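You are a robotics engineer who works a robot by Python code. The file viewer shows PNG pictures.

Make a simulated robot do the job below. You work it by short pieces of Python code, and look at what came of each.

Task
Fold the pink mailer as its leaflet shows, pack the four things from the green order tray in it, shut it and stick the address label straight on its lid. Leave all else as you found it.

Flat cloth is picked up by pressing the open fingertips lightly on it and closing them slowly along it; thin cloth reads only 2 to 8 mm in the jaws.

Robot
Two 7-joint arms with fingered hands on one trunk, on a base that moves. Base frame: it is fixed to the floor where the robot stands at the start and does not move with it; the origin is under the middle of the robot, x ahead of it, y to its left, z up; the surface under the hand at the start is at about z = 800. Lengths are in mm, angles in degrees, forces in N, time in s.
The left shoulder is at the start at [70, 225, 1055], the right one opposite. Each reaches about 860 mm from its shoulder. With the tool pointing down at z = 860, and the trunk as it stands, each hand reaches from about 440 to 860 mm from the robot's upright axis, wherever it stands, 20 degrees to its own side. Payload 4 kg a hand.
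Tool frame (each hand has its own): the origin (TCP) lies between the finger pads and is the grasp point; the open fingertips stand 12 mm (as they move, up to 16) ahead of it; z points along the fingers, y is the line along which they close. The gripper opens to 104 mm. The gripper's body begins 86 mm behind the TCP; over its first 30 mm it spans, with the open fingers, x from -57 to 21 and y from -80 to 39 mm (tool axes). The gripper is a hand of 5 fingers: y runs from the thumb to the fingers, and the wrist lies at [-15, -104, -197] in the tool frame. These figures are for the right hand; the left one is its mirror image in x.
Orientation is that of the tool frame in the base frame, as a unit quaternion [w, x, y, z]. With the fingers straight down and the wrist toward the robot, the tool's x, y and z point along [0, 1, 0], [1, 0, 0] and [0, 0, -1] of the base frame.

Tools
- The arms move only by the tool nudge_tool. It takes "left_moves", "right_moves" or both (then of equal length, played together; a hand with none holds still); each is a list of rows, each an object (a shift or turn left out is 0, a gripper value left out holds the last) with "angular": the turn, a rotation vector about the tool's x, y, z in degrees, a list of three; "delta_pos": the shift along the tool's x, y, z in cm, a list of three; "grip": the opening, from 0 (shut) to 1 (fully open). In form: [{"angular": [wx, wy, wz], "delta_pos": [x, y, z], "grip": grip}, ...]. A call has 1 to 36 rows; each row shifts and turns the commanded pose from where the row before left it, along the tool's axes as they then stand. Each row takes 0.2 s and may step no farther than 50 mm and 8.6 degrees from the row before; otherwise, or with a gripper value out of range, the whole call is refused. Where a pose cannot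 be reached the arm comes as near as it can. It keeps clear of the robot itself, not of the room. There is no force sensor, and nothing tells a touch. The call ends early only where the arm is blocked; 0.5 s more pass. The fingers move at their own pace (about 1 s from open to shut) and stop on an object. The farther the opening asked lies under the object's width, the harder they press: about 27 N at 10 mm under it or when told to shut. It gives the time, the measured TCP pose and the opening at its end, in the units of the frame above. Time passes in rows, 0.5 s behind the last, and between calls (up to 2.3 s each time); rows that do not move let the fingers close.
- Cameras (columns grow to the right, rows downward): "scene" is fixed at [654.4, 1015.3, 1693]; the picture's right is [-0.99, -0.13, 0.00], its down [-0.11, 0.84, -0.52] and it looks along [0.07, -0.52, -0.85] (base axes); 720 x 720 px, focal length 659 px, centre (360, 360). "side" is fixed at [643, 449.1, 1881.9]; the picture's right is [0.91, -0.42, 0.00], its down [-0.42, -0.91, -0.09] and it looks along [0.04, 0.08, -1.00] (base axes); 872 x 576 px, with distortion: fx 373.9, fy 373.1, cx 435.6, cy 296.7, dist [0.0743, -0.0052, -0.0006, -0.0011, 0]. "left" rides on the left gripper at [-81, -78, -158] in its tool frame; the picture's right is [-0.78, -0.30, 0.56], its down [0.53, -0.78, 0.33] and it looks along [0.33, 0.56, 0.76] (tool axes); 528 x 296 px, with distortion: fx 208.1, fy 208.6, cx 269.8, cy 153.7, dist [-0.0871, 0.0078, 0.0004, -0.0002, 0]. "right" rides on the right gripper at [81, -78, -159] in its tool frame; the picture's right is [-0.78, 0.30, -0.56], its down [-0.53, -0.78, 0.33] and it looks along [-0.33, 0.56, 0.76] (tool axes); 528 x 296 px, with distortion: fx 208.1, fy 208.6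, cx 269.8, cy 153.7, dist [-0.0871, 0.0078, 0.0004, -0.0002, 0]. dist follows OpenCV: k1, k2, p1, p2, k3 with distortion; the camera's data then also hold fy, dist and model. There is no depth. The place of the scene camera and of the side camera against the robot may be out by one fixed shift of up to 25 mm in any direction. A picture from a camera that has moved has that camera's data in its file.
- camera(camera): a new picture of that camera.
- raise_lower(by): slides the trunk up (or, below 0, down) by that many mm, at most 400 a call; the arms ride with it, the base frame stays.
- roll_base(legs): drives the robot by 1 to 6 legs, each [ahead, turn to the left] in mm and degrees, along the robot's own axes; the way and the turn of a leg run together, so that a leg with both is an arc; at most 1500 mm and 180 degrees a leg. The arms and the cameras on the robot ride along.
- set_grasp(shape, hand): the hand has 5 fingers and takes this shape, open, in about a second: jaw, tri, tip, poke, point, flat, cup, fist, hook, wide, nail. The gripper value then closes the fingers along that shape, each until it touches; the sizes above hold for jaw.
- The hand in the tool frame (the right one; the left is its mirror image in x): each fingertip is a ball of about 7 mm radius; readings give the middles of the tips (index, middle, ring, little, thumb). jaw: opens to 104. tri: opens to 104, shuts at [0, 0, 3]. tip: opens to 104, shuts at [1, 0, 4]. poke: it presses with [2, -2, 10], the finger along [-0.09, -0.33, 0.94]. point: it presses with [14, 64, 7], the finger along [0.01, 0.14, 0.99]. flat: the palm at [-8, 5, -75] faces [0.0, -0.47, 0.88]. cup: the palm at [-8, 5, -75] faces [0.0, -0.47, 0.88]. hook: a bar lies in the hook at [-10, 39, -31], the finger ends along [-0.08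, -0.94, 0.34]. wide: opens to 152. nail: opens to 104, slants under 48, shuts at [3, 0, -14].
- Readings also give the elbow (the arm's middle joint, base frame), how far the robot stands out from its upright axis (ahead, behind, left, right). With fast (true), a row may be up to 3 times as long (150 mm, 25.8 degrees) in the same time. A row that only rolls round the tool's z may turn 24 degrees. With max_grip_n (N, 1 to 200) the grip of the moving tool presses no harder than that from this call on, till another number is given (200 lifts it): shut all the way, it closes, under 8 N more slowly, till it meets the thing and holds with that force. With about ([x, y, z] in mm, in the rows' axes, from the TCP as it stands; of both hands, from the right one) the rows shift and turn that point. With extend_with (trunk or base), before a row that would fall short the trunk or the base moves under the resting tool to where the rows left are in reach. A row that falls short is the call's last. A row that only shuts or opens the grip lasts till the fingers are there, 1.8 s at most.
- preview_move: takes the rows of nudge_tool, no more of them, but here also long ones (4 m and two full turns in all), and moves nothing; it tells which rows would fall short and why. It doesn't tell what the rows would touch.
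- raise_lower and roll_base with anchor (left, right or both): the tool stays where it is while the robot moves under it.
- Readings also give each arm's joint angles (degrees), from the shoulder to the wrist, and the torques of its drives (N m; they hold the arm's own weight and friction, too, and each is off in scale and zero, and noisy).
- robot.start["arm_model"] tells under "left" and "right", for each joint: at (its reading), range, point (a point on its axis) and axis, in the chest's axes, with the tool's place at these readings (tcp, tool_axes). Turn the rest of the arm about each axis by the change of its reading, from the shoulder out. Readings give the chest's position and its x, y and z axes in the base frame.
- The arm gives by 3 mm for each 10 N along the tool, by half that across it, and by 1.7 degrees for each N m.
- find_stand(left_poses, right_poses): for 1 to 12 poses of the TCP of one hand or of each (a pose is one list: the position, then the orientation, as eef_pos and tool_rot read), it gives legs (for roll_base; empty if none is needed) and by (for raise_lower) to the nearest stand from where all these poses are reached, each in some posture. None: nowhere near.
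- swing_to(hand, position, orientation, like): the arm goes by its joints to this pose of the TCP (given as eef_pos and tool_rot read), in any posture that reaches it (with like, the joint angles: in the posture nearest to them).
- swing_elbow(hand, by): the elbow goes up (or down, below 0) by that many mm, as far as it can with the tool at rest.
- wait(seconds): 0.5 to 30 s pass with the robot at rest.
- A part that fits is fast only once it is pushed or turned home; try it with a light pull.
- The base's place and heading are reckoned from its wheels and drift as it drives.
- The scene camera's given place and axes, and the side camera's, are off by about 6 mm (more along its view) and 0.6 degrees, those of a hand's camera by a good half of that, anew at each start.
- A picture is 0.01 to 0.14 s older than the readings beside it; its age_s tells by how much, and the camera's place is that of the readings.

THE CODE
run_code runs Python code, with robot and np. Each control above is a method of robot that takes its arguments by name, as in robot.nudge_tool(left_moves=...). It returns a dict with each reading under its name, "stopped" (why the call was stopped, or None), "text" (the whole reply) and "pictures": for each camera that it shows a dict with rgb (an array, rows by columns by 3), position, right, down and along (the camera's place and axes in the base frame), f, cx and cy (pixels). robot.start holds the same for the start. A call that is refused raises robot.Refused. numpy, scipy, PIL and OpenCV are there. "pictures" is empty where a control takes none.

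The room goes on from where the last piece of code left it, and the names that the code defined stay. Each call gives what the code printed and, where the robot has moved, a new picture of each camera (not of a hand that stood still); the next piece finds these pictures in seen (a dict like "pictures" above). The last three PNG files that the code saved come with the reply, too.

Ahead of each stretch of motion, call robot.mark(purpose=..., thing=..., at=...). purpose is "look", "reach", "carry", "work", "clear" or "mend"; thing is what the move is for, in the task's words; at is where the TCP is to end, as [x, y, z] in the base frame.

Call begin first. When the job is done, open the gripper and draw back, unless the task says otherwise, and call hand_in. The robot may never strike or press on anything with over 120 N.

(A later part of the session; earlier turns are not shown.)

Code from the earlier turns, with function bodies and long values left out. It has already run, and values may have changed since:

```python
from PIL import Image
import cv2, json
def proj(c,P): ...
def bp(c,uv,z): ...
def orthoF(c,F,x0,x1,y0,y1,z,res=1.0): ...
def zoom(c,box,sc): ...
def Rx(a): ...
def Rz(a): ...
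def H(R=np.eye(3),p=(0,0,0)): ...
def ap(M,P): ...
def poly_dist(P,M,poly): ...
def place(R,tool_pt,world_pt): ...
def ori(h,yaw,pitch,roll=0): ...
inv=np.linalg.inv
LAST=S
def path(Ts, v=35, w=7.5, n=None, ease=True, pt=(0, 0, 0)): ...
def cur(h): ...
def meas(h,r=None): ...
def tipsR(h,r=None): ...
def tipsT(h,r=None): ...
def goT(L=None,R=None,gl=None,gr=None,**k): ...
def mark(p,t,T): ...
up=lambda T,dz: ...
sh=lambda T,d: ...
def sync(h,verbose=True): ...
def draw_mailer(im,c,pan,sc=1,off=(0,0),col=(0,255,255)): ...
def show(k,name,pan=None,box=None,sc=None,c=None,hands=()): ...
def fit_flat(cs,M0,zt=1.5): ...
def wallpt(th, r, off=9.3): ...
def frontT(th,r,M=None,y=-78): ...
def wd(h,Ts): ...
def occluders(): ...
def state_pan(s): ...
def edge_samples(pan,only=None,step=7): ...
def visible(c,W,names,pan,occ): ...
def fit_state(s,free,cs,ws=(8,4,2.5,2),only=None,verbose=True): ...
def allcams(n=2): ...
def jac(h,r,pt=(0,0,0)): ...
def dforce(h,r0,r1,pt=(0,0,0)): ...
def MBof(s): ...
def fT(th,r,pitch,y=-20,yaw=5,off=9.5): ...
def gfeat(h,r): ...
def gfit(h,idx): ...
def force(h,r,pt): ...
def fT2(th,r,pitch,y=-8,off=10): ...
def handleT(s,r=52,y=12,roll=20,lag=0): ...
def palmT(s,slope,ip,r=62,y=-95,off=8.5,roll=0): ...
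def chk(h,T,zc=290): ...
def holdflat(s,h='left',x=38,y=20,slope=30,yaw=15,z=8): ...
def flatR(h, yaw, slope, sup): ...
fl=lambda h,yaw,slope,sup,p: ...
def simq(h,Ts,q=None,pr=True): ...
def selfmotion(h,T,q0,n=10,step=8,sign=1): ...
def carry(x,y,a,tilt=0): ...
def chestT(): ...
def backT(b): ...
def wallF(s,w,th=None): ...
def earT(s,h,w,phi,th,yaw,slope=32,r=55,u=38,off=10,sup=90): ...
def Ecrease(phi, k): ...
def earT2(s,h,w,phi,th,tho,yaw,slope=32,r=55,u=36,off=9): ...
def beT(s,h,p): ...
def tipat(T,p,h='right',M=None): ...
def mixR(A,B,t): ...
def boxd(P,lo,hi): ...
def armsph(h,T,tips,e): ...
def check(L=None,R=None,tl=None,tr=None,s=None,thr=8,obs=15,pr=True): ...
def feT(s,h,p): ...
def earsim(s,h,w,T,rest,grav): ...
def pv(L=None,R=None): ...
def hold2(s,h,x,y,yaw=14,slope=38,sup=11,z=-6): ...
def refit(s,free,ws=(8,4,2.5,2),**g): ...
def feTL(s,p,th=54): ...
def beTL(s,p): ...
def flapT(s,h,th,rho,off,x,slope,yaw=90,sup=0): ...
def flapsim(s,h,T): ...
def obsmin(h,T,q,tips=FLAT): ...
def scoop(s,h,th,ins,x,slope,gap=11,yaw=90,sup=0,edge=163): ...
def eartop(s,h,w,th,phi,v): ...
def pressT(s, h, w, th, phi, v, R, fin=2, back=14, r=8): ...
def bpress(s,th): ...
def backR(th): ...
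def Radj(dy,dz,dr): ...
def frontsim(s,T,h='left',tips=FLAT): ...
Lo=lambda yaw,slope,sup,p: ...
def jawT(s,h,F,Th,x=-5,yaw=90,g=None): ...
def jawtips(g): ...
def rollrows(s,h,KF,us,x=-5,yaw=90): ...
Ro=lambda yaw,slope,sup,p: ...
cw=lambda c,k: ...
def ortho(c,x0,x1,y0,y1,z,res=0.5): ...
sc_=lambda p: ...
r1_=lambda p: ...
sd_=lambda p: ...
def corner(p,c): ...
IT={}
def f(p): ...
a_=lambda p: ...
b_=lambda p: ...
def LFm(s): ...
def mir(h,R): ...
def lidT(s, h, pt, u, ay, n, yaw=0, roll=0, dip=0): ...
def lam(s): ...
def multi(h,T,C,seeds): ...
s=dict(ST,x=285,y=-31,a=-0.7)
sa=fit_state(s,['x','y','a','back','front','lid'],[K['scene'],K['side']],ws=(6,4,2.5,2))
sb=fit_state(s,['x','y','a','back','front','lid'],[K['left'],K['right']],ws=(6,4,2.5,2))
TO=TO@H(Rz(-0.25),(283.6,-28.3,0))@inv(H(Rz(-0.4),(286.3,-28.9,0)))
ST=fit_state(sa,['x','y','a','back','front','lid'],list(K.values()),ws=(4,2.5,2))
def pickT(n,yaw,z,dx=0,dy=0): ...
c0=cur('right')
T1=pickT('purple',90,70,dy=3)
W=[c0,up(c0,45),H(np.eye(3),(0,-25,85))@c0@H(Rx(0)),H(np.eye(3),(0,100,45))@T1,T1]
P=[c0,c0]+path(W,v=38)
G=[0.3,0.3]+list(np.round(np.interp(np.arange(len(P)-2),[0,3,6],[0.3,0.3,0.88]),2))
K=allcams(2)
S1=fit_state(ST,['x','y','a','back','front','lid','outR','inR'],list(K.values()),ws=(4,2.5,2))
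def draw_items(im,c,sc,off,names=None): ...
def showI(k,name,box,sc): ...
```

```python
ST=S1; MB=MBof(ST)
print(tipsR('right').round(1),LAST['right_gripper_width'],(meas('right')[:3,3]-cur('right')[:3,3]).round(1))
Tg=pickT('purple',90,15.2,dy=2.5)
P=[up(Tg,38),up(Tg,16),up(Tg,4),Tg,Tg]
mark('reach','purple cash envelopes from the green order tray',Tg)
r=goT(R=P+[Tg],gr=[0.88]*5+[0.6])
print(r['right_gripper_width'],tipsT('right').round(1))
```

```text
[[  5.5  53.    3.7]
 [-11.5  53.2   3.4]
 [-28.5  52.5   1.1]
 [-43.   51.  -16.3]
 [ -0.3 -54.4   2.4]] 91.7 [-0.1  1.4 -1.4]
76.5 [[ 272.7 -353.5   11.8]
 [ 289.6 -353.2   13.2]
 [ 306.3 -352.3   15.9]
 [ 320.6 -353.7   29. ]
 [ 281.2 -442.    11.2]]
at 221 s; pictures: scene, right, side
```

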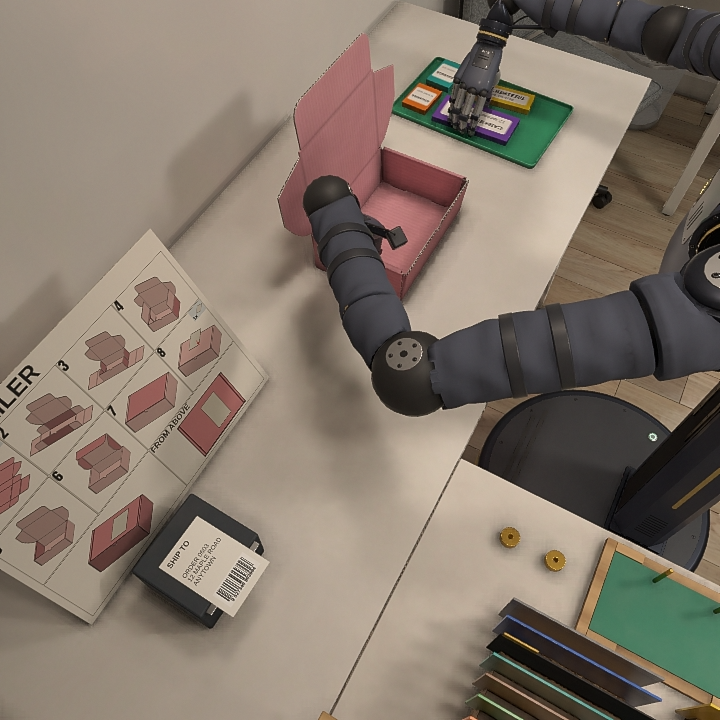

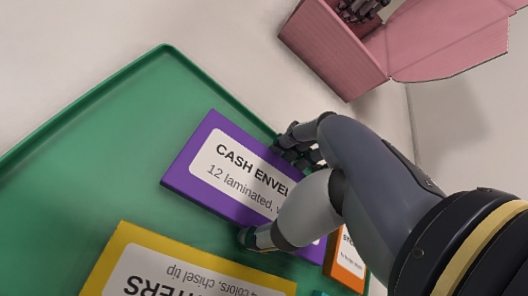

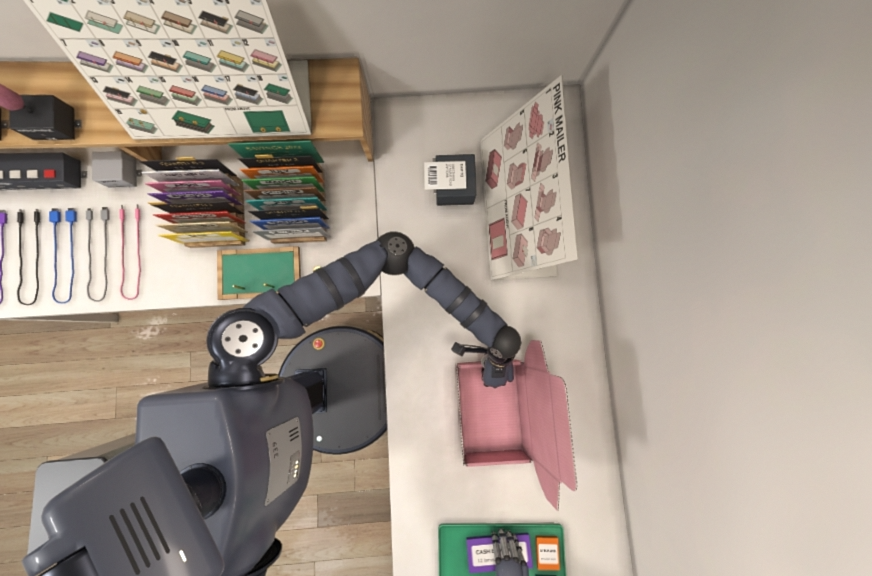

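```python
def itemM(n): p=IT[n]; return H(Rz(p[2]),(p[0],p[1],p[5]-p[6]))      # origin bottom centre
def itempts(n):
    L,Wd,h=IT[n][3],IT[n][4],IT[n][6]; xs=np.linspace(-L/2,L/2,15); ys=np.linspace(-Wd/2,Wd/2,9)
    return np.array([(x,y,z) for x in xs for y in ys for z in (0,h) if abs(x)==L/2 or abs(y)==Wd/2])
def itemcheck(n,Gi,P,s,thr=14):
    pts=itempts(n); Ls,tag=armsph('left',cur('left'),tipsR('left'),ap(inv(TO),LAST['left_elbow']))
    for i,T in enumerate(P):
        Q=ap(T@Gi,pts); msg=''
        for k,(M,poly) in state_pan(s).items():
            d=poly_dist(Q,M,poly).min()
            if d<thr: msg+=f' {k}:{d:.0f}'
        D=np.linalg.norm(Q[:,None]-Ls[None,:,:3],axis=2)-Ls[None,:,3]
        if D.min()<thr+6: msg+=f' L/{tag[D.min(0).argmin()]}:{D.min():.0f}'
        if msg: print('item',i,msg)
def putT(Gi,x,y,z,a): return MB@H(Rz(a),(x,y,z))@inv(Gi)
Tg=cur('right'); Mi=itemM('purple'); Mi[:3,3]+=Tg[:3,1]*3.5
Gi=inv(Tg)@Mi
W=[Tg,up(Tg,35),H(np.eye(3),(-10,95,105))@Tg@H(Rz(30)),putT(Gi,-8,-75,112,-80),putT(Gi,2,-26,88,-90),putT(Gi,4,-24,45,-90),putT(Gi,6,-12,14,-90),putT(Gi,6,-10,0.8,-90)]
P=path(W,v=38); print(len(P))
check(R=P,s=ST,thr=10); itemcheck('purple',Gi,P,ST)
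K=allcams(1); show('right','a.png',None,(140,80,380,296),4,K['right'])
```

```text
17
0  r:tray/T3:-2
16  r:table/T3:2 r:base/T3:0
end q {'left': [68, 34, -78, 80, 92, -68, -50], 'right': [48, 15, -66, 93, 17, -83, 63]}
item 13  L/M1:7
item 14  inR:12 L/M1:10
item 15  L/M2:18
item 16  base:0
at 221 s; pictures: a.png
```

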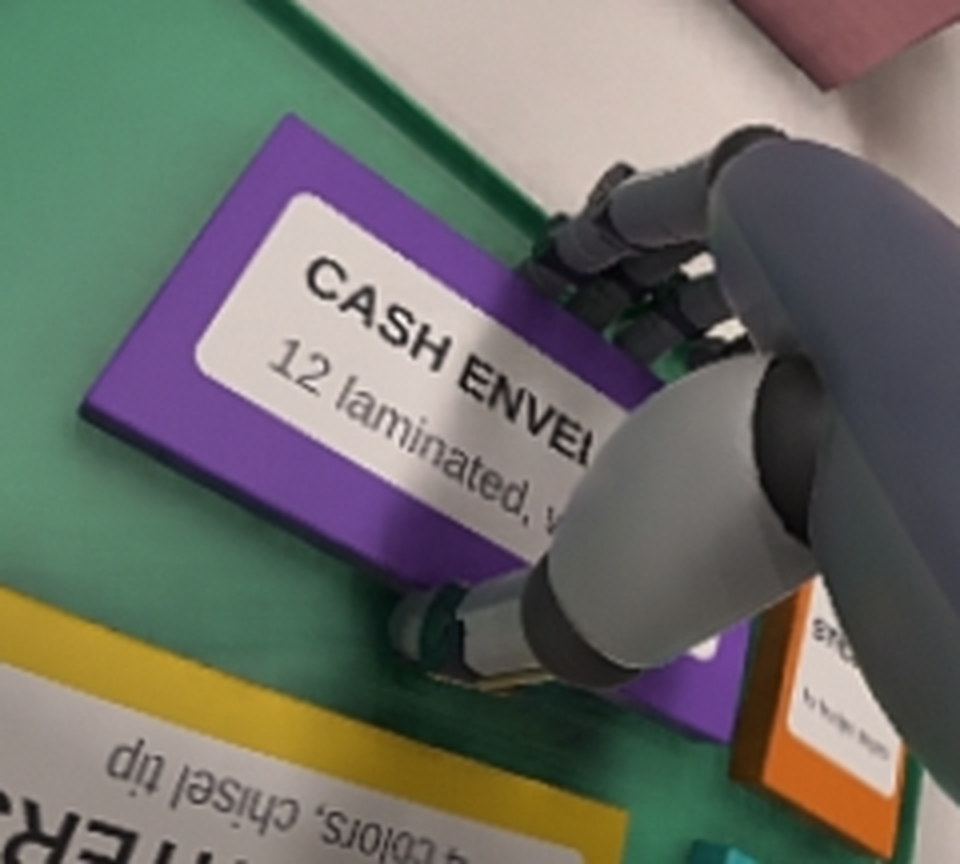

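```python
W=[Tg,up(Tg,35),H(np.eye(3),(-10,95,105))@Tg@H(Rz(30)),putT(Gi,-8,-85,114,-78),putT(Gi,2,-30,96,-90)]
P=[up(Tg,5)]+path([up(Tg,5)]+W[1:],v=38); print(len(P))
check(R=P,s=ST,thr=10); itemcheck('purple',Gi,P,ST)
mark('carry','purple cash envelopes into the pink mailer',putT(Gi,6,-10,0.8,-90))
r=goT(R=P); print(r['right_gripper_width'])
K=allcams(1)
def draw_box3(im,c,M,n,sc,off):
    L,Wd,h=IT[n][3],IT[n][4],IT[n][6]
    for z in (0,h):
        q=(proj(c,ap(M,np.array([(L/2,Wd/2,z),(L/2,-Wd/2,z),(-L/2,-Wd/2,z),(-L/2,Wd/2,z)])))+0.5-off)*sc
        cv2.polylines(im,[np.round(q*16).astype(np.int32)],True,(255,255,0),1,cv2.LINE_AA,4)
def showH(k,name,box,sc,n,M):
    im=zoom(K[k],box,sc); draw_box3(im,K[k],M,n,sc,np.array(box[:2])); Image.fromarray(im).save(name)
showH('right','a.png',(60,40,420,296),3,'purple',meas('right')@Gi)
showH('left','b.png',(60,0,420,220),3,'purple',meas('right')@Gi)
```

```text
16
0  r:tray/T3:-8
1  r:tray/T3:2
end q {'left': [68, 34, -78, 80, 92, -68, -50], 'right': [55, 18, -60, 102, 25, -95, 61]}
item 15  L/M1:10
74.7
at 225 s; pictures: scene, right, side, a.png, b.png
```

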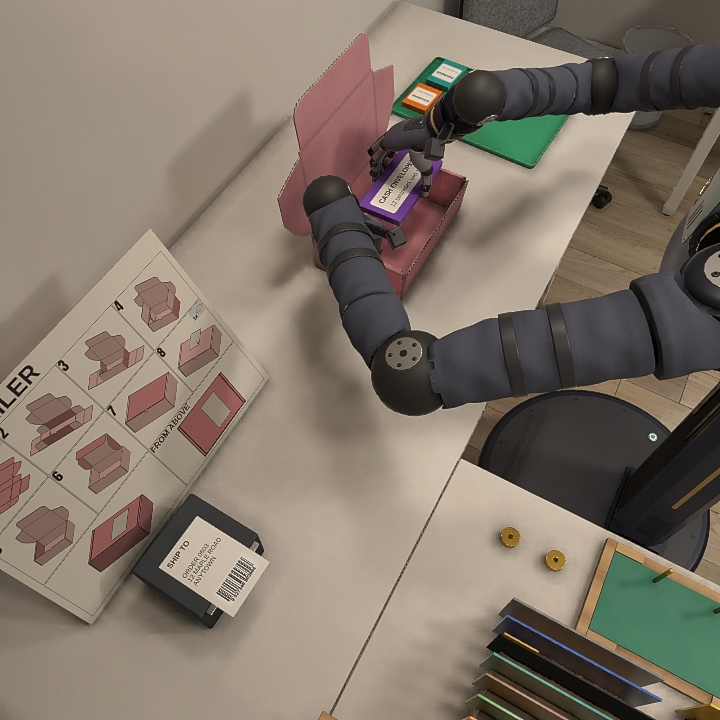

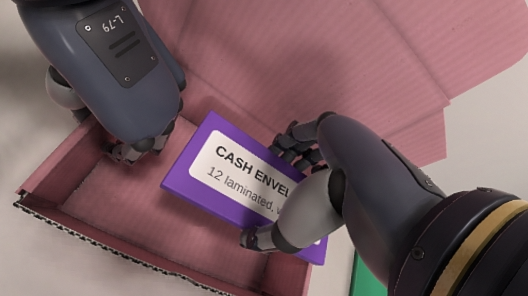

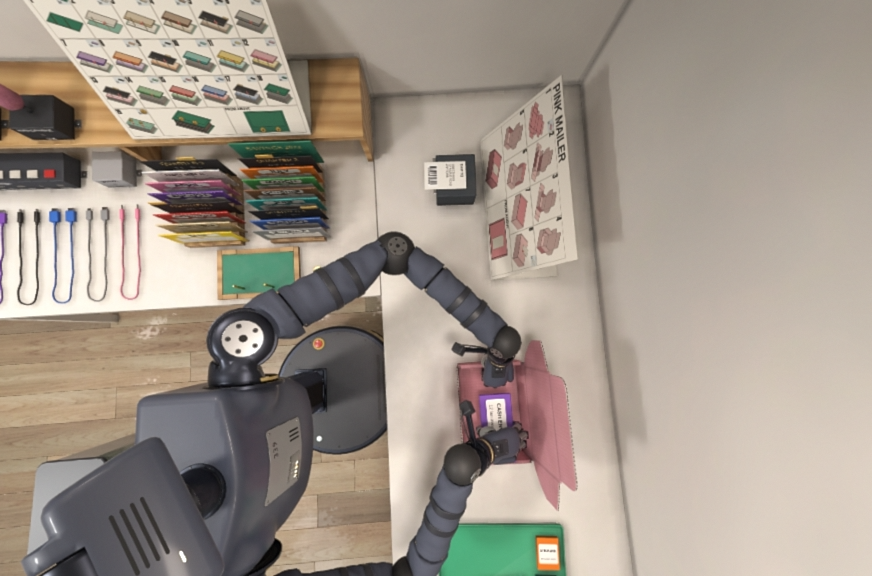

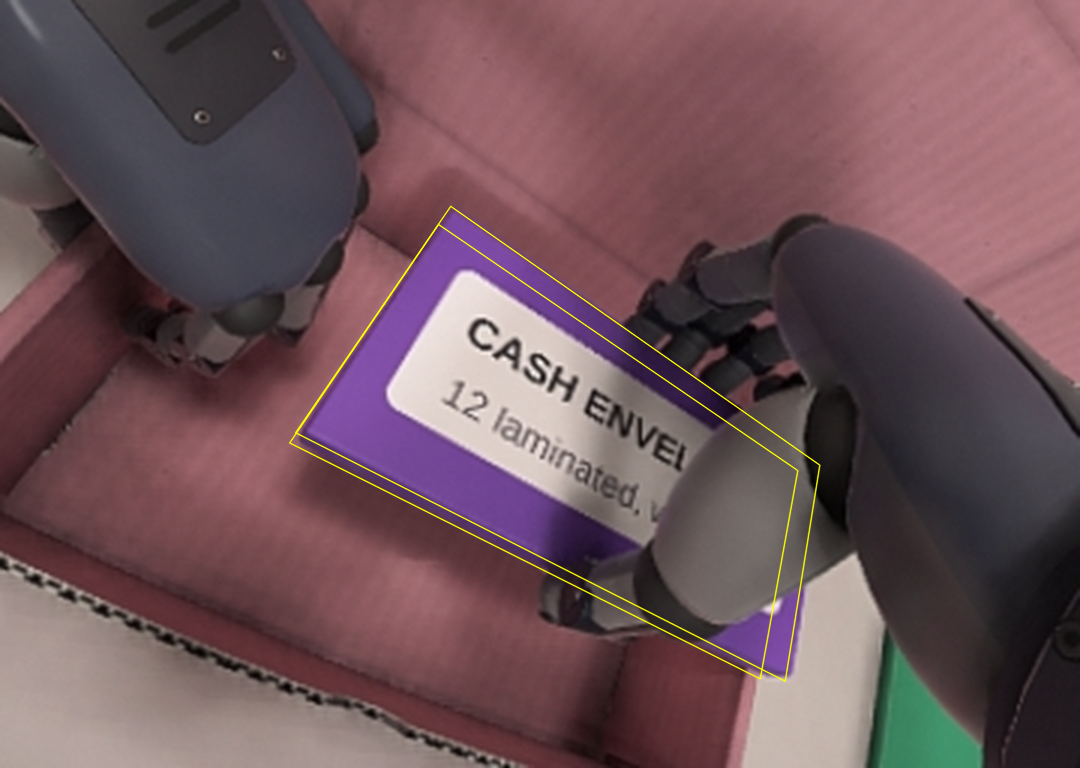

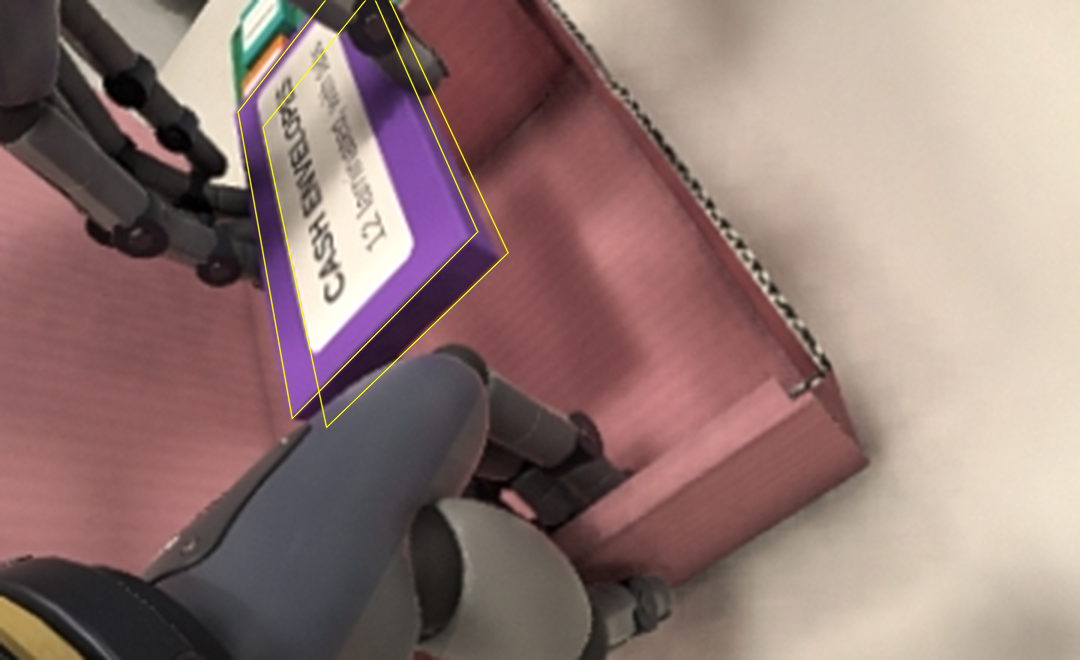

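```python
W=[cur('right'),putT(Gi,3,-28,62,-90),putT(Gi,4,-22,35,-90),putT(Gi,5,-12,12,-90),putT(Gi,5,-11,1.6,-90)]
P=path(W,v=22); P+=[P[-1]]; print(len(P)); itemcheck('purple',Gi,P,ST,thr=8)
r=goT(R=P)
T0=cur('right'); PL={'purple':T0@Gi}
T1=pickT('yellow',90,60,dy=0)
W=[T0,up(T0,40),H(np.eye(3),(-5,-15,100))@T0,H(np.eye(3),(-15,-150,120))@T0@H(Rz(-30)),H(np.eye(3),(0,90,30))@T1@H(Rz(18)),T1]
P=[T0]+path(W,v=42); G=[0.87]+[0.87]*5+[0.62]*(len(P)-6); print(len(P))
check(R=P,tr=[jawtips(g) for g in G],s=ST,thr=6)
mark('clear','purple cash envelopes',up(T0,100))
r=goT(R=P,gr=G)
K=allcams(1)
showI('right','a.png',(60,40,420,296),3)
showH('left','b.png',(60,0,420,220),3,'purple',PL['purple'])
```

```text
7
item 0  L/M1:11
item 1  L/M1:12
item 2  L/M1:11
item 5  base:1
item 6  base:1
18
0  r:table/M3:4 r:base/M3:2
end q {'left': [68, 34, -79, 80, 92, -68, -50], 'right': [60, 48, -47, 40, 98, -101, -109]}
at 232 s; pictures: scene, right, side, a.png, b.png
```

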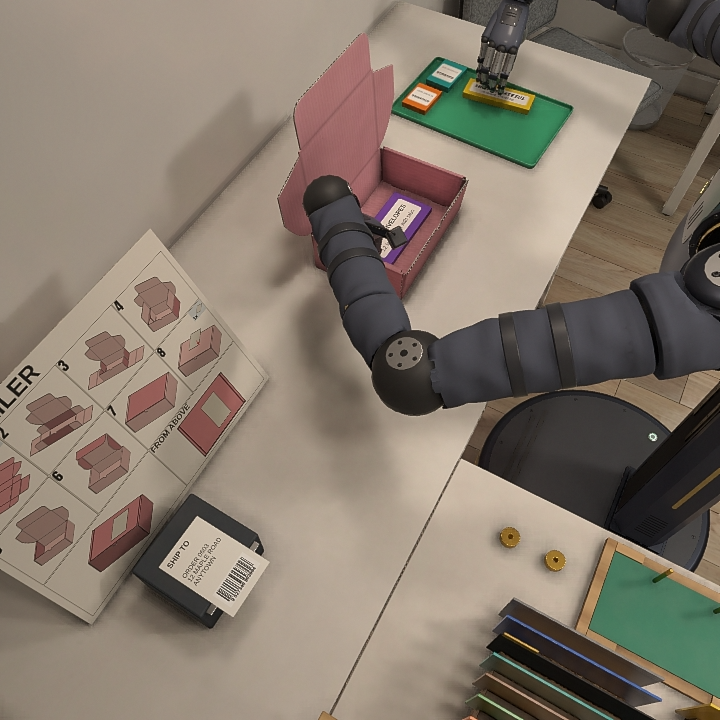

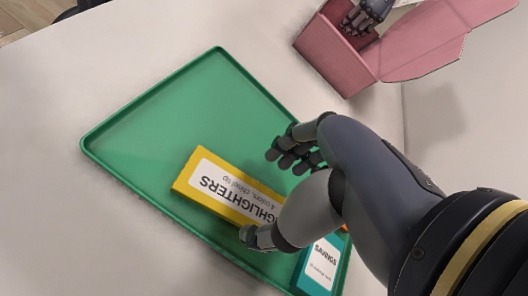

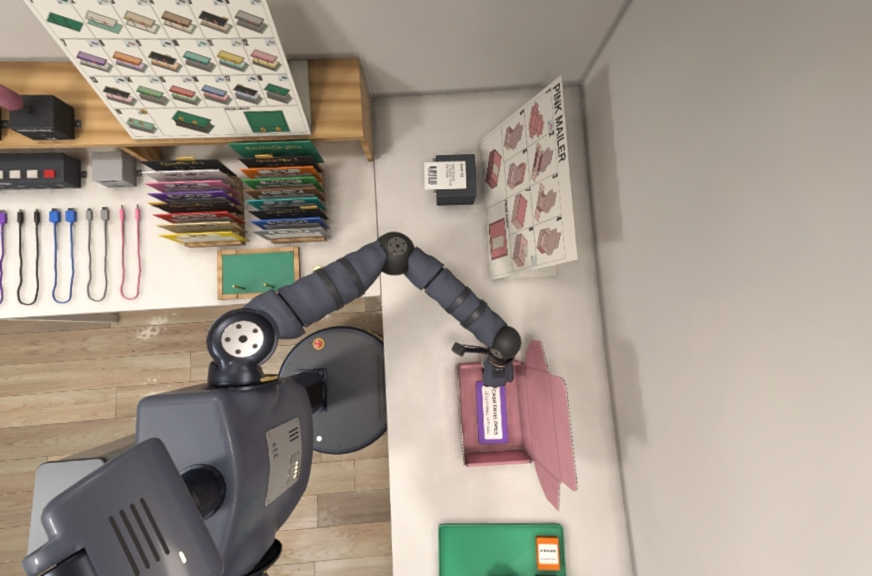

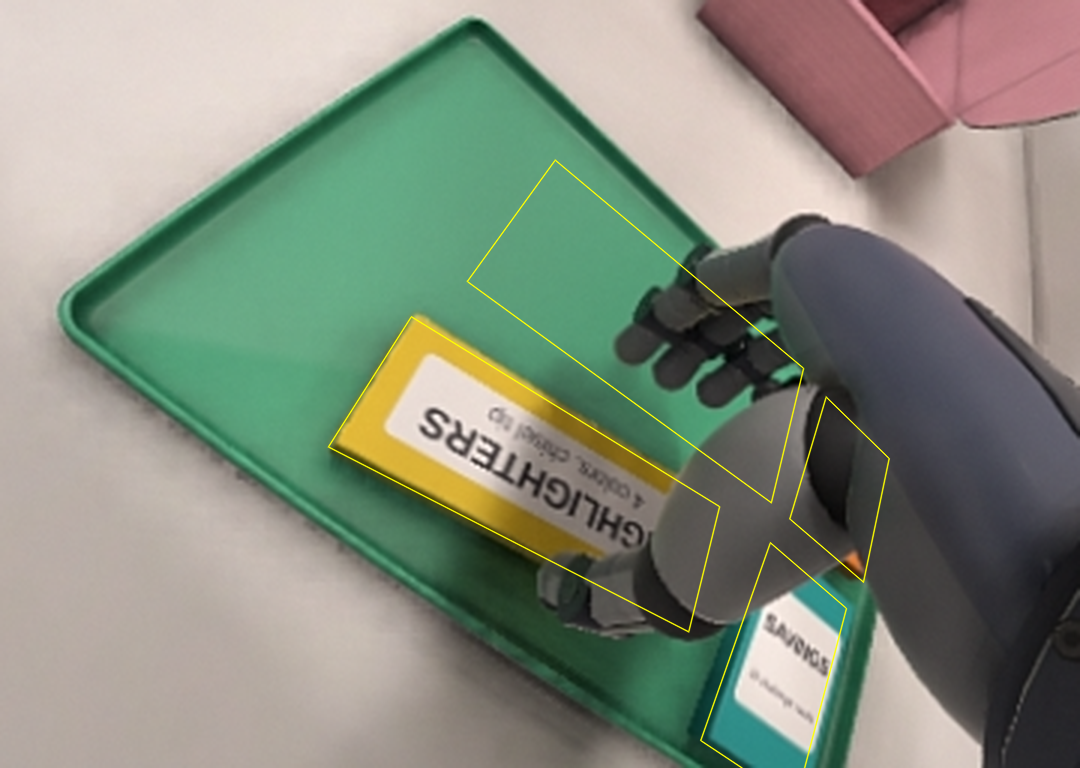

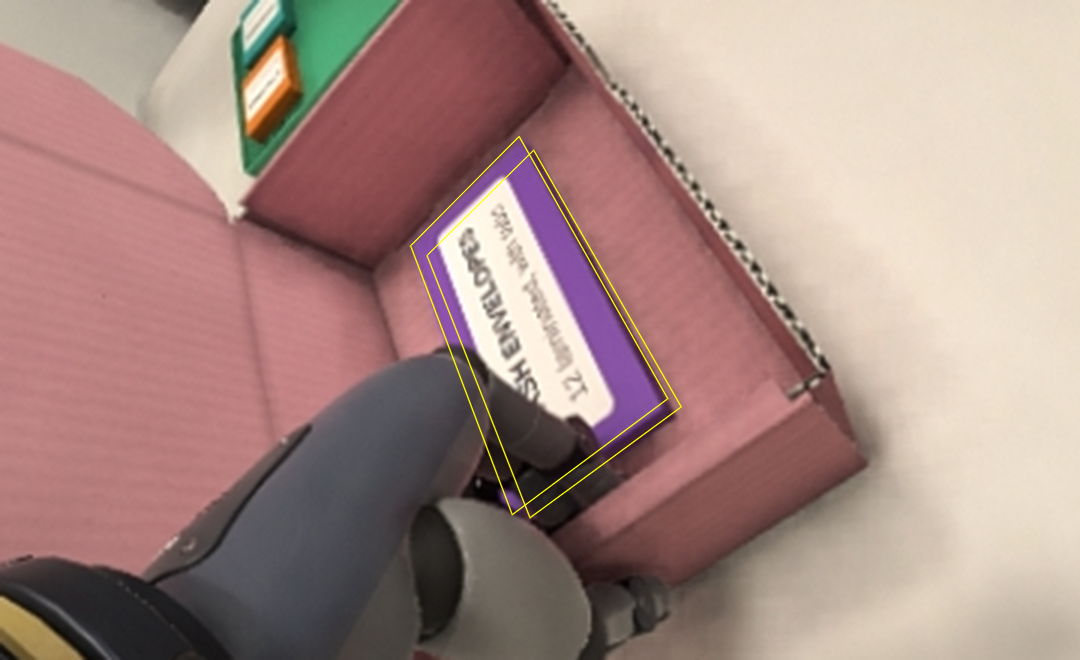

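```python
Tg=pickT('yellow',90,15.2,dy=0.5)
mark('reach','yellow highlighters from the green order tray',Tg)
r=goT(R=[up(Tg,28),up(Tg,12),up(Tg,3),Tg,Tg,Tg],gr=[0.62]*5+[0.33])
print(r['right_gripper_width'],tipsT('right').round(1))
assert 44<r['right_gripper_width']<55
Mi=itemM('yellow'); Mi[:3,3]+=Tg[:3,1]*1.5; Gi=inv(Tg)@Mi
W=[up(Tg,5),up(Tg,35),H(np.eye(3),(-10,150,100))@Tg@H(Rz(32)),putT(Gi,-8,-90,112,-78),putT(Gi,3,-26,92,-90)]
P=[W[0]]+path(W,v=42); print(len(P))
check(R=P,s=ST,thr=10); itemcheck('yellow',Gi,P,ST)
mark('carry','yellow highlighters into the pink mailer',putT(Gi,6,-12,13.4,-90))
r=goT(R=P); print(r['right_gripper_width'])
K=allcams(1)
showH('right','a.png',(60,40,420,296),2.5,'yellow',meas('right')@Gi)
showH('left','b.png',(60,0,420,220),2.5,'yellow',meas('right')@Gi)
```

```text
49.2 [[ 259.3 -456.3   12.8]
 [ 275.1 -456.1   12.9]
 [ 292.7 -454.8   16.5]
 [ 306.  -453.3   28.6]
 [ 269.7 -521.2   13.5]]
16
0  r:tray/I3:-8
1  r:tray/I3:6
end q {'left': [68, 34, -79, 80, 92, -68, -50], 'right': [54, 17, -60, 102, 23, -95, 60]}
item 15  L/M1:16
40.9
at 237 s; pictures: scene, right, side, a.png, b.png
```

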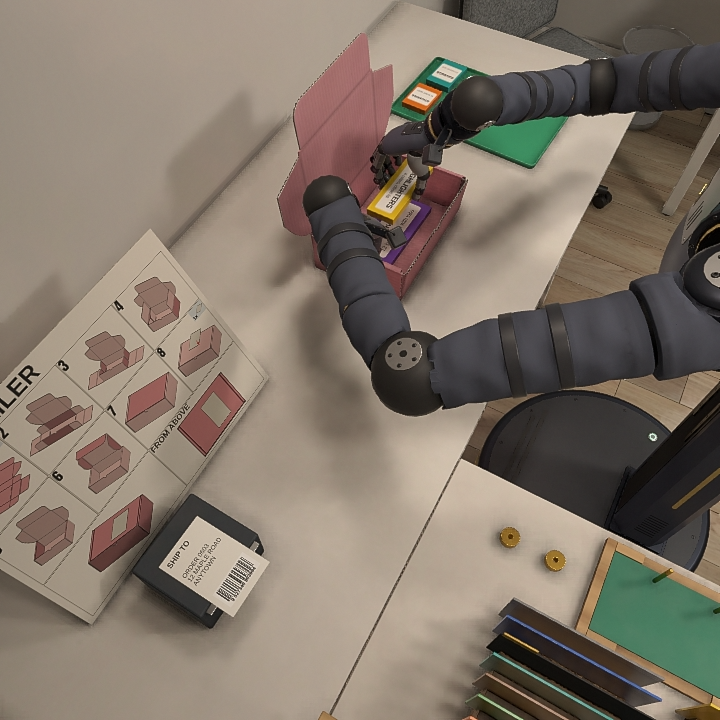

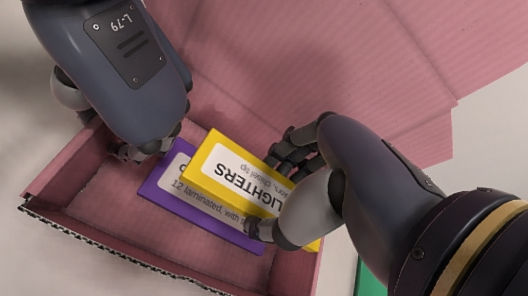

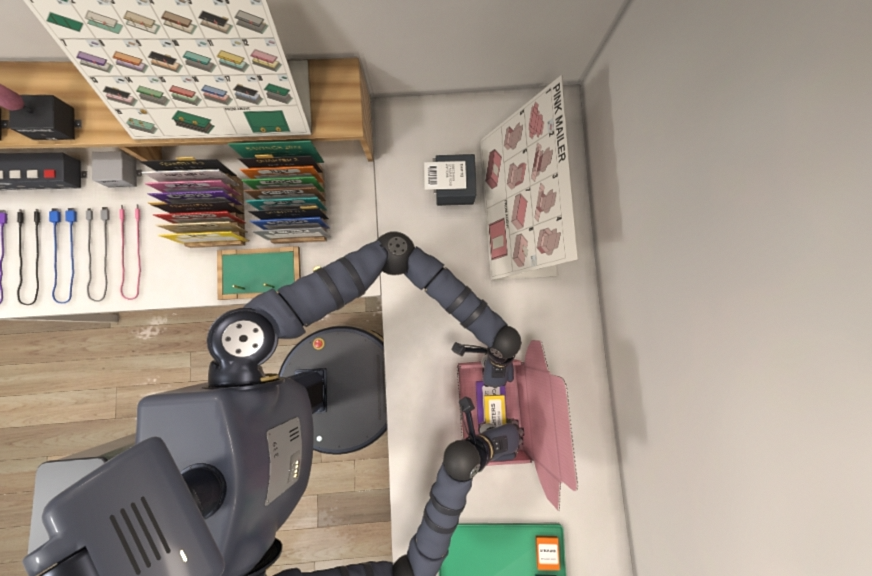

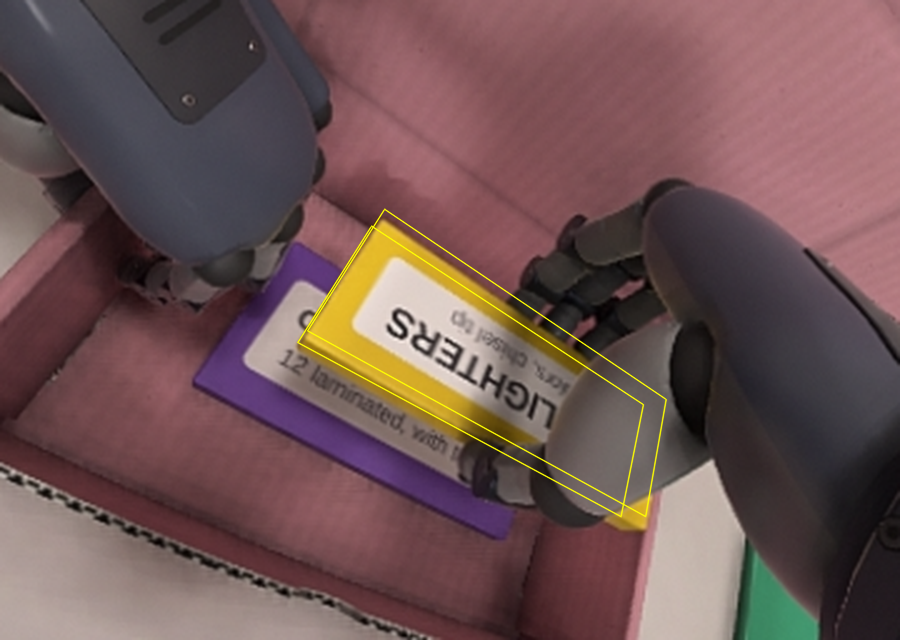

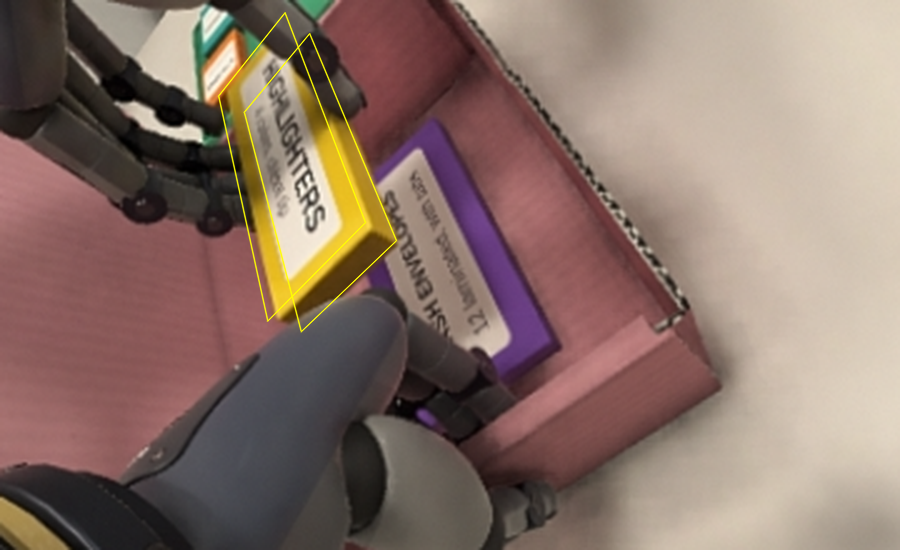

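```python
W=[cur('right'),putT(Gi,5,-24,62,-90),putT(Gi,7,-17,36,-90),putT(Gi,8,-14,21,-90),putT(Gi,8,-14,13.6,-90)]
P=path(W,v=22); P+=[P[-1]]; print(len(P)); itemcheck('yellow',Gi,P,ST,thr=8)
r=goT(R=P); print(r['right_gripper_width'])
T0=cur('right'); PL['yellow']=T0@Gi
T1=pickT('teal',0,55,dy=-4)
W=[T0,up(T0,35),H(np.eye(3),(-8,-15,88))@T0,H(np.eye(3),(-12,-150,105))@T0,H(np.eye(3),(-45,110,35))@T1,T1]
P=[T0]+path(W,v=45); G=[0.66]*len(P); print(len(P))
check(R=P,tr=[jawtips(g) for g in G],s=ST,thr=6)
mark('clear','yellow highlighters',up(T0,90))
r=goT(R=P,gr=G)
K=allcams(2)
showI('right','a.png',(60,40,420,296),3)
showH('left','b.png',(60,0,420,220),3,'yellow',PL['yellow'])
```

```text
6
40.9
16
end q {'left': [68, 34, -78, 80, 92, -68, -51], 'right': [51, 50, -43, 64, 58, -55, 7]}
at 243 s; pictures: scene, right, side, a.png, b.png
```

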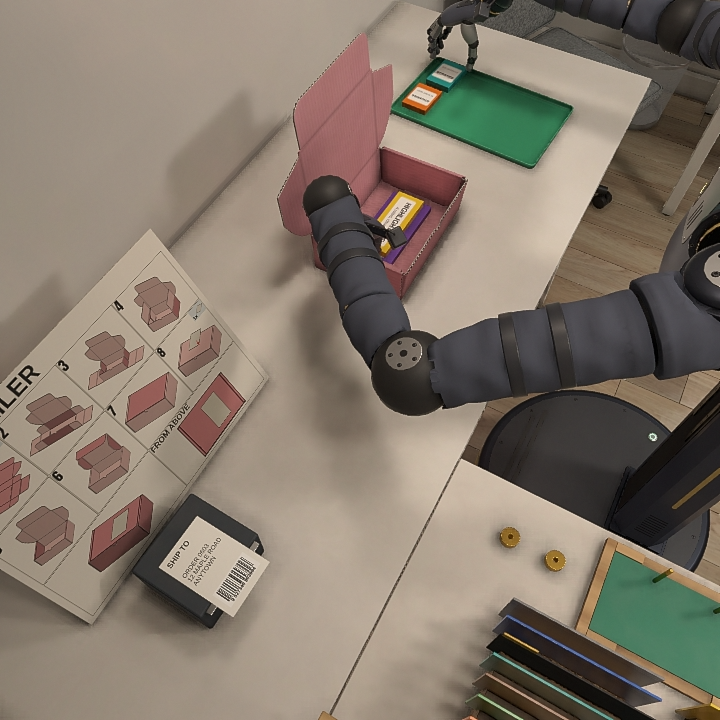

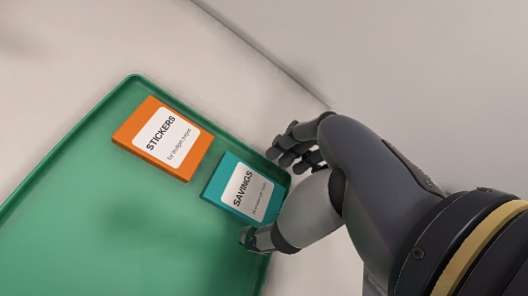

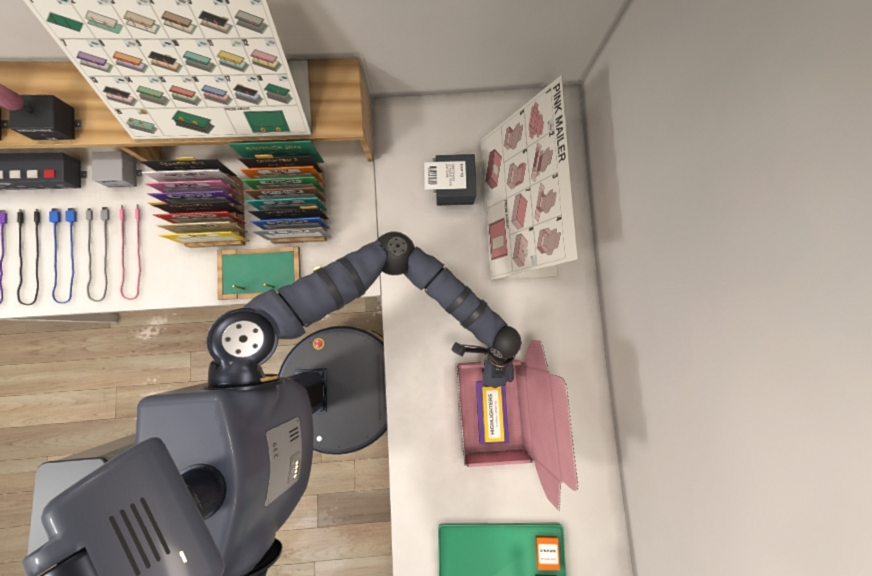

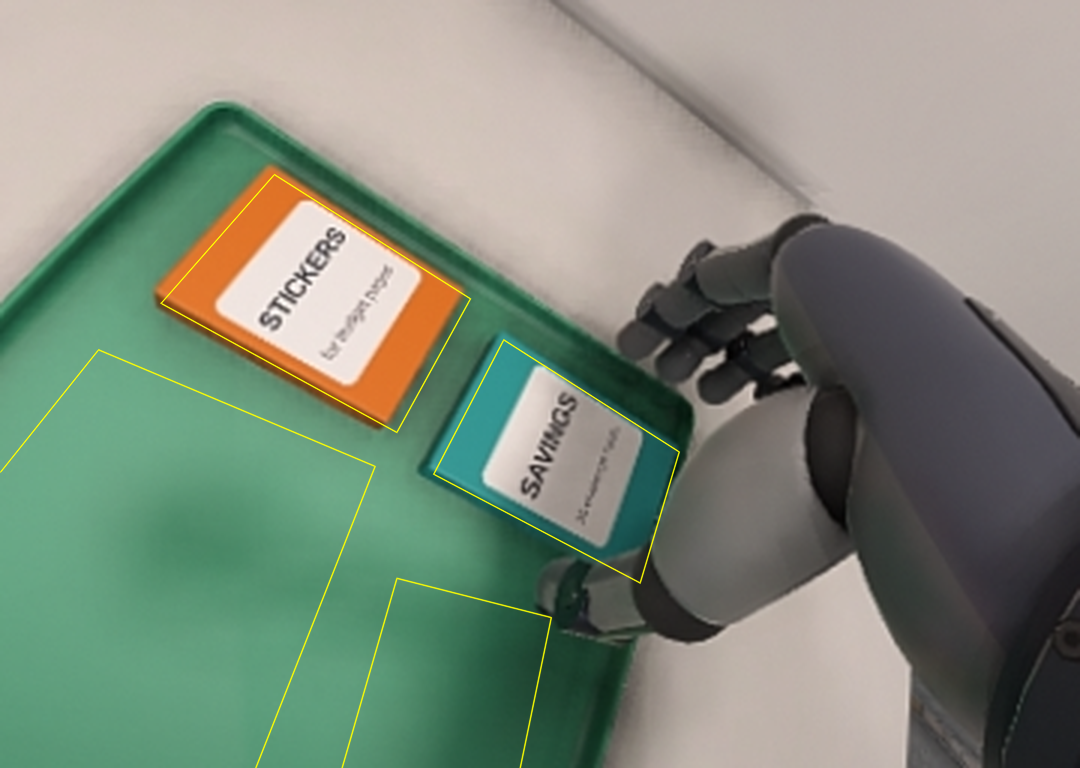

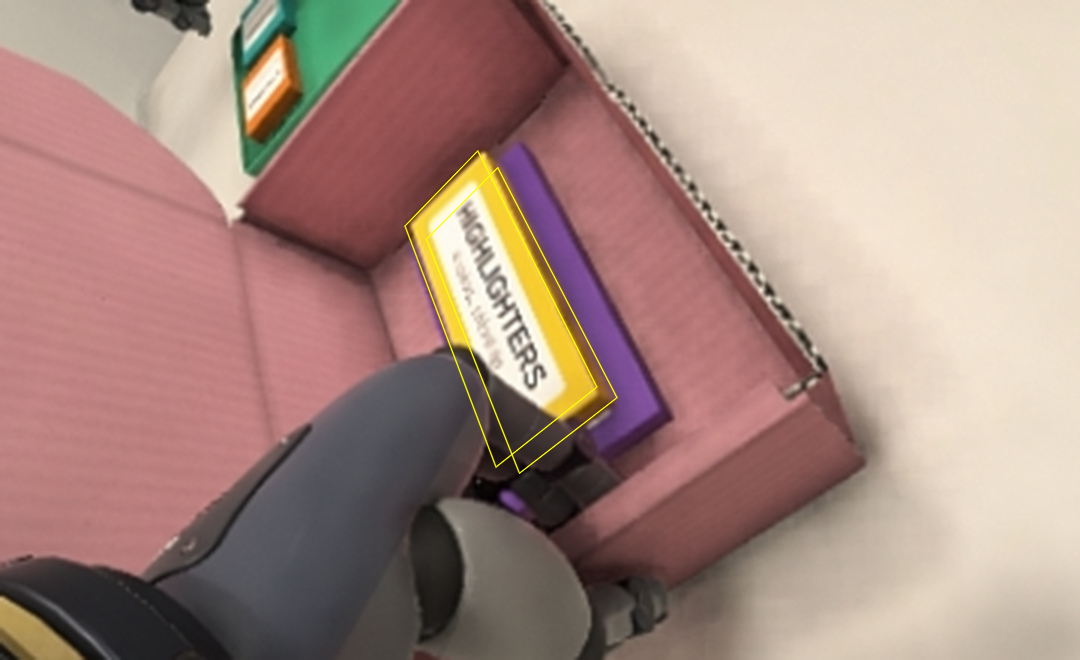

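```python
c=K['right']; Image.fromarray(zoom(c,(100,60,310,240),6)).save('a.png')
q_=lambda p:np.array((60+p[0]/3-0.5,40+p[1]/3-0.5))
for n,ps,z in [('orange',[(271,166),(464,292),(389,421),(156,293)],15.3),('teal',[(499,334),(679,452),(428,467)],15)]:
    print(n,[bp(c,q_(p),z).round(1)[:2].tolist() for p in ps]); print([corner(IT[n],k).round(1)[:2].tolist() for k in [(1,1,1),(1,-1,1),(-1,-1,1),(-1,1,1)]])
im=orthoF(c,(np.zeros(3),np.eye(3)),350,470,-560,-330,12,0.2); Image.fromarray(im).save('b.png')
print(tipsT('right').round(1),(meas('right')[:3,3]-cur('right')[:3,3]).round(1))
```

```text
orange [[438.2, -365.7], [433.5, -440.1], [379.4, -436.8], [382.8, -362.7]]
[[436.1, -367.9], [432.5, -443.0], [377.3, -440.4], [380.9, -365.3]]
teal [[425.8, -457.9], [418.7, -544.8], [371.5, -454.0]]
[[424.7, -460.1], [418.9, -544.7], [364.4, -540.9], [370.3, -456.4]]
[[ 430.4 -495.1   48.2]
 [ 431.4 -511.8   49. ]
 [ 429.7 -529.3   52.3]
 [ 428.8 -543.1   65.4]
 [ 346.9 -494.4   50. ]] [-1.4  1.9 -2.1]
at 243 s; pictures: a.png, b.png
```

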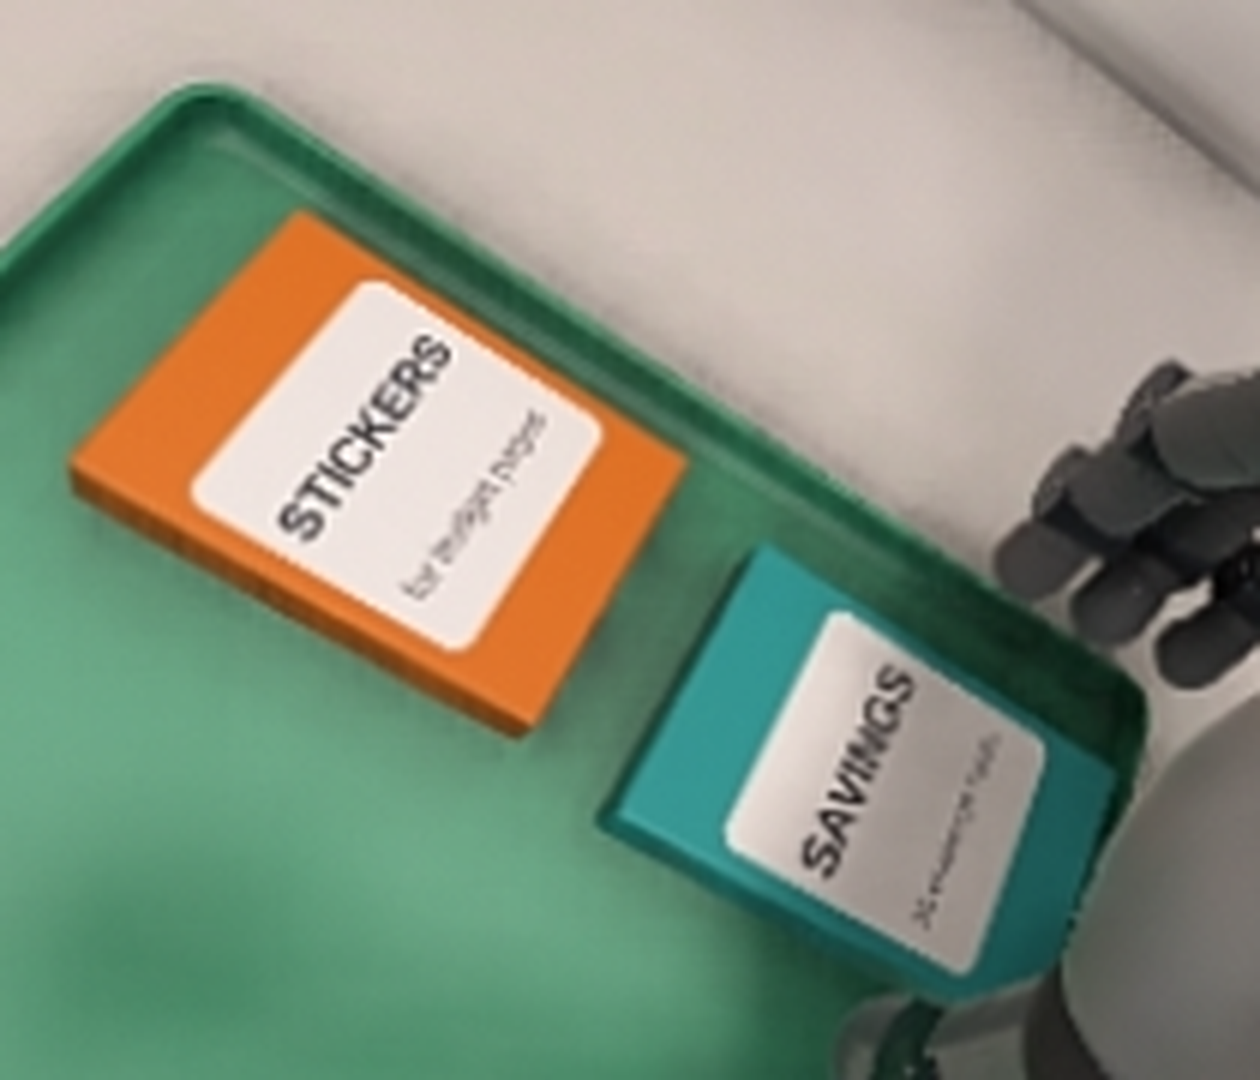

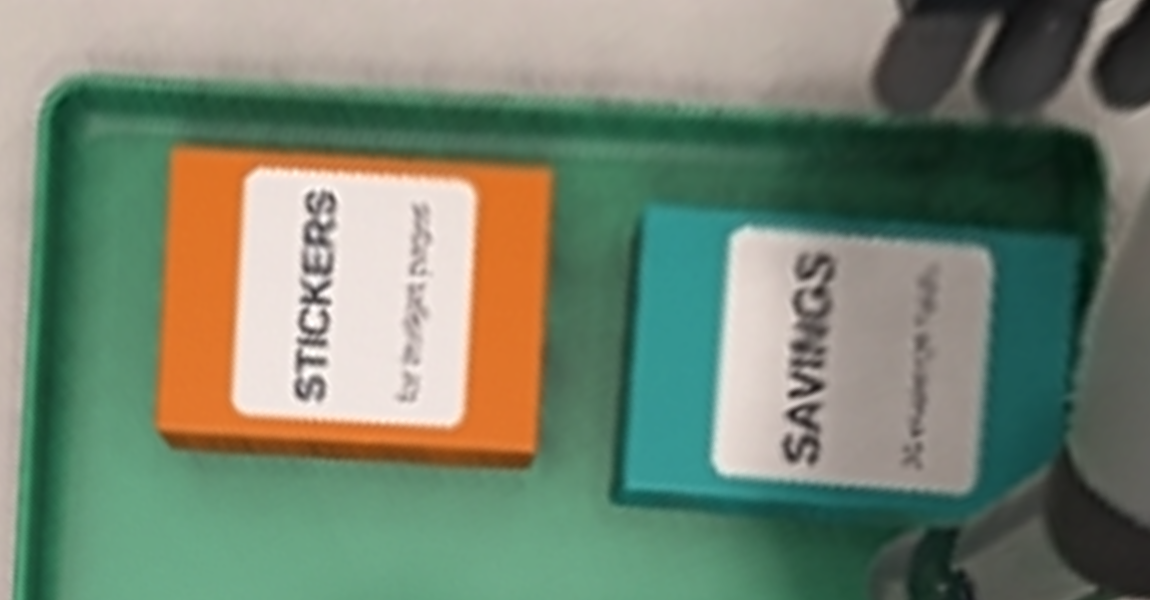

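```python
IT['teal'][:2]+=[0.7,1.5]; IT['orange'][:2]+=[1.8,2.7]
Tg=H(np.eye(3),(2.5,0,0))@cur('right'); Tg[2,3]=15.6
mark('reach','teal savings pack from the green order tray',Tg)
r=goT(R=[up(Tg,25),up(Tg,11),up(Tg,3),Tg,Tg,Tg],gr=[0.66]*5+[0.42])
print(r['right_gripper_width'],tipsT('right').round(1))
assert 44<r['right_gripper_width']<58
Tm=meas('right'); Mi=itemM('teal'); t=tipsT('right'); mid=((t[0]+t[1])/2+t[4])/2; Mi[:3,3]+=Mi[:3,0]*((mid-Mi[:3,3])@Mi[:3,0]); Gi=inv(Tm)@Mi; print(Gi.round(2))
W=[up(Tg,5),H(np.eye(3),(-3,3,35))@Tg,H(np.eye(3),(-60,150,95))@Tg,putT(Gi,0,-125,108,0),putT(Gi,5,-56,88,0)]
P=[W[0]]+path(W,v=45); print(len(P))
check(R=P,s=ST,thr=10); itemcheck('teal',Gi,P,ST)
mark('carry','teal savings pack into the pink mailer',putT(Gi,5,-52,27.6,0))
r=goT(R=P); print(r['right_gripper_width'])
K=allcams(1)
showH('right','a.png',(60,40,420,296),2.5,'teal',meas('right')@Gi)
showH('left','b.png',(60,0,420,220),2.5,'teal',meas('right')@Gi)
```

```text
51.5 [[ 424.3 -494.5   11.9]
 [ 424.2 -511.7   12.3]
 [ 422.  -527.6   15.6]
 [ 422.1 -542.4   28.6]
 [ 357.7 -495.4   13.1]]
[[ 0.000e+00  1.000e+00 -1.000e-02 -4.700e-01]
 [ 1.000e+00 -0.000e+00 -0.000e+00 -9.600e-01]
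 [-0.000e+00 -1.000e-02 -1.000e+00  1.392e+01]
 [ 0.000e+00  0.000e+00  0.000e+00  1.000e+00]]
14
0  r:tray/I3:-8
1  r:tray/I3:5
end q {'left': [68, 34, -79, 80, 92, -68, -51], 'right': [54, 21, -59, 103, 25, -93, 59]}
48.6
at 248 s; pictures: scene, right, side, a.png, b.png
```

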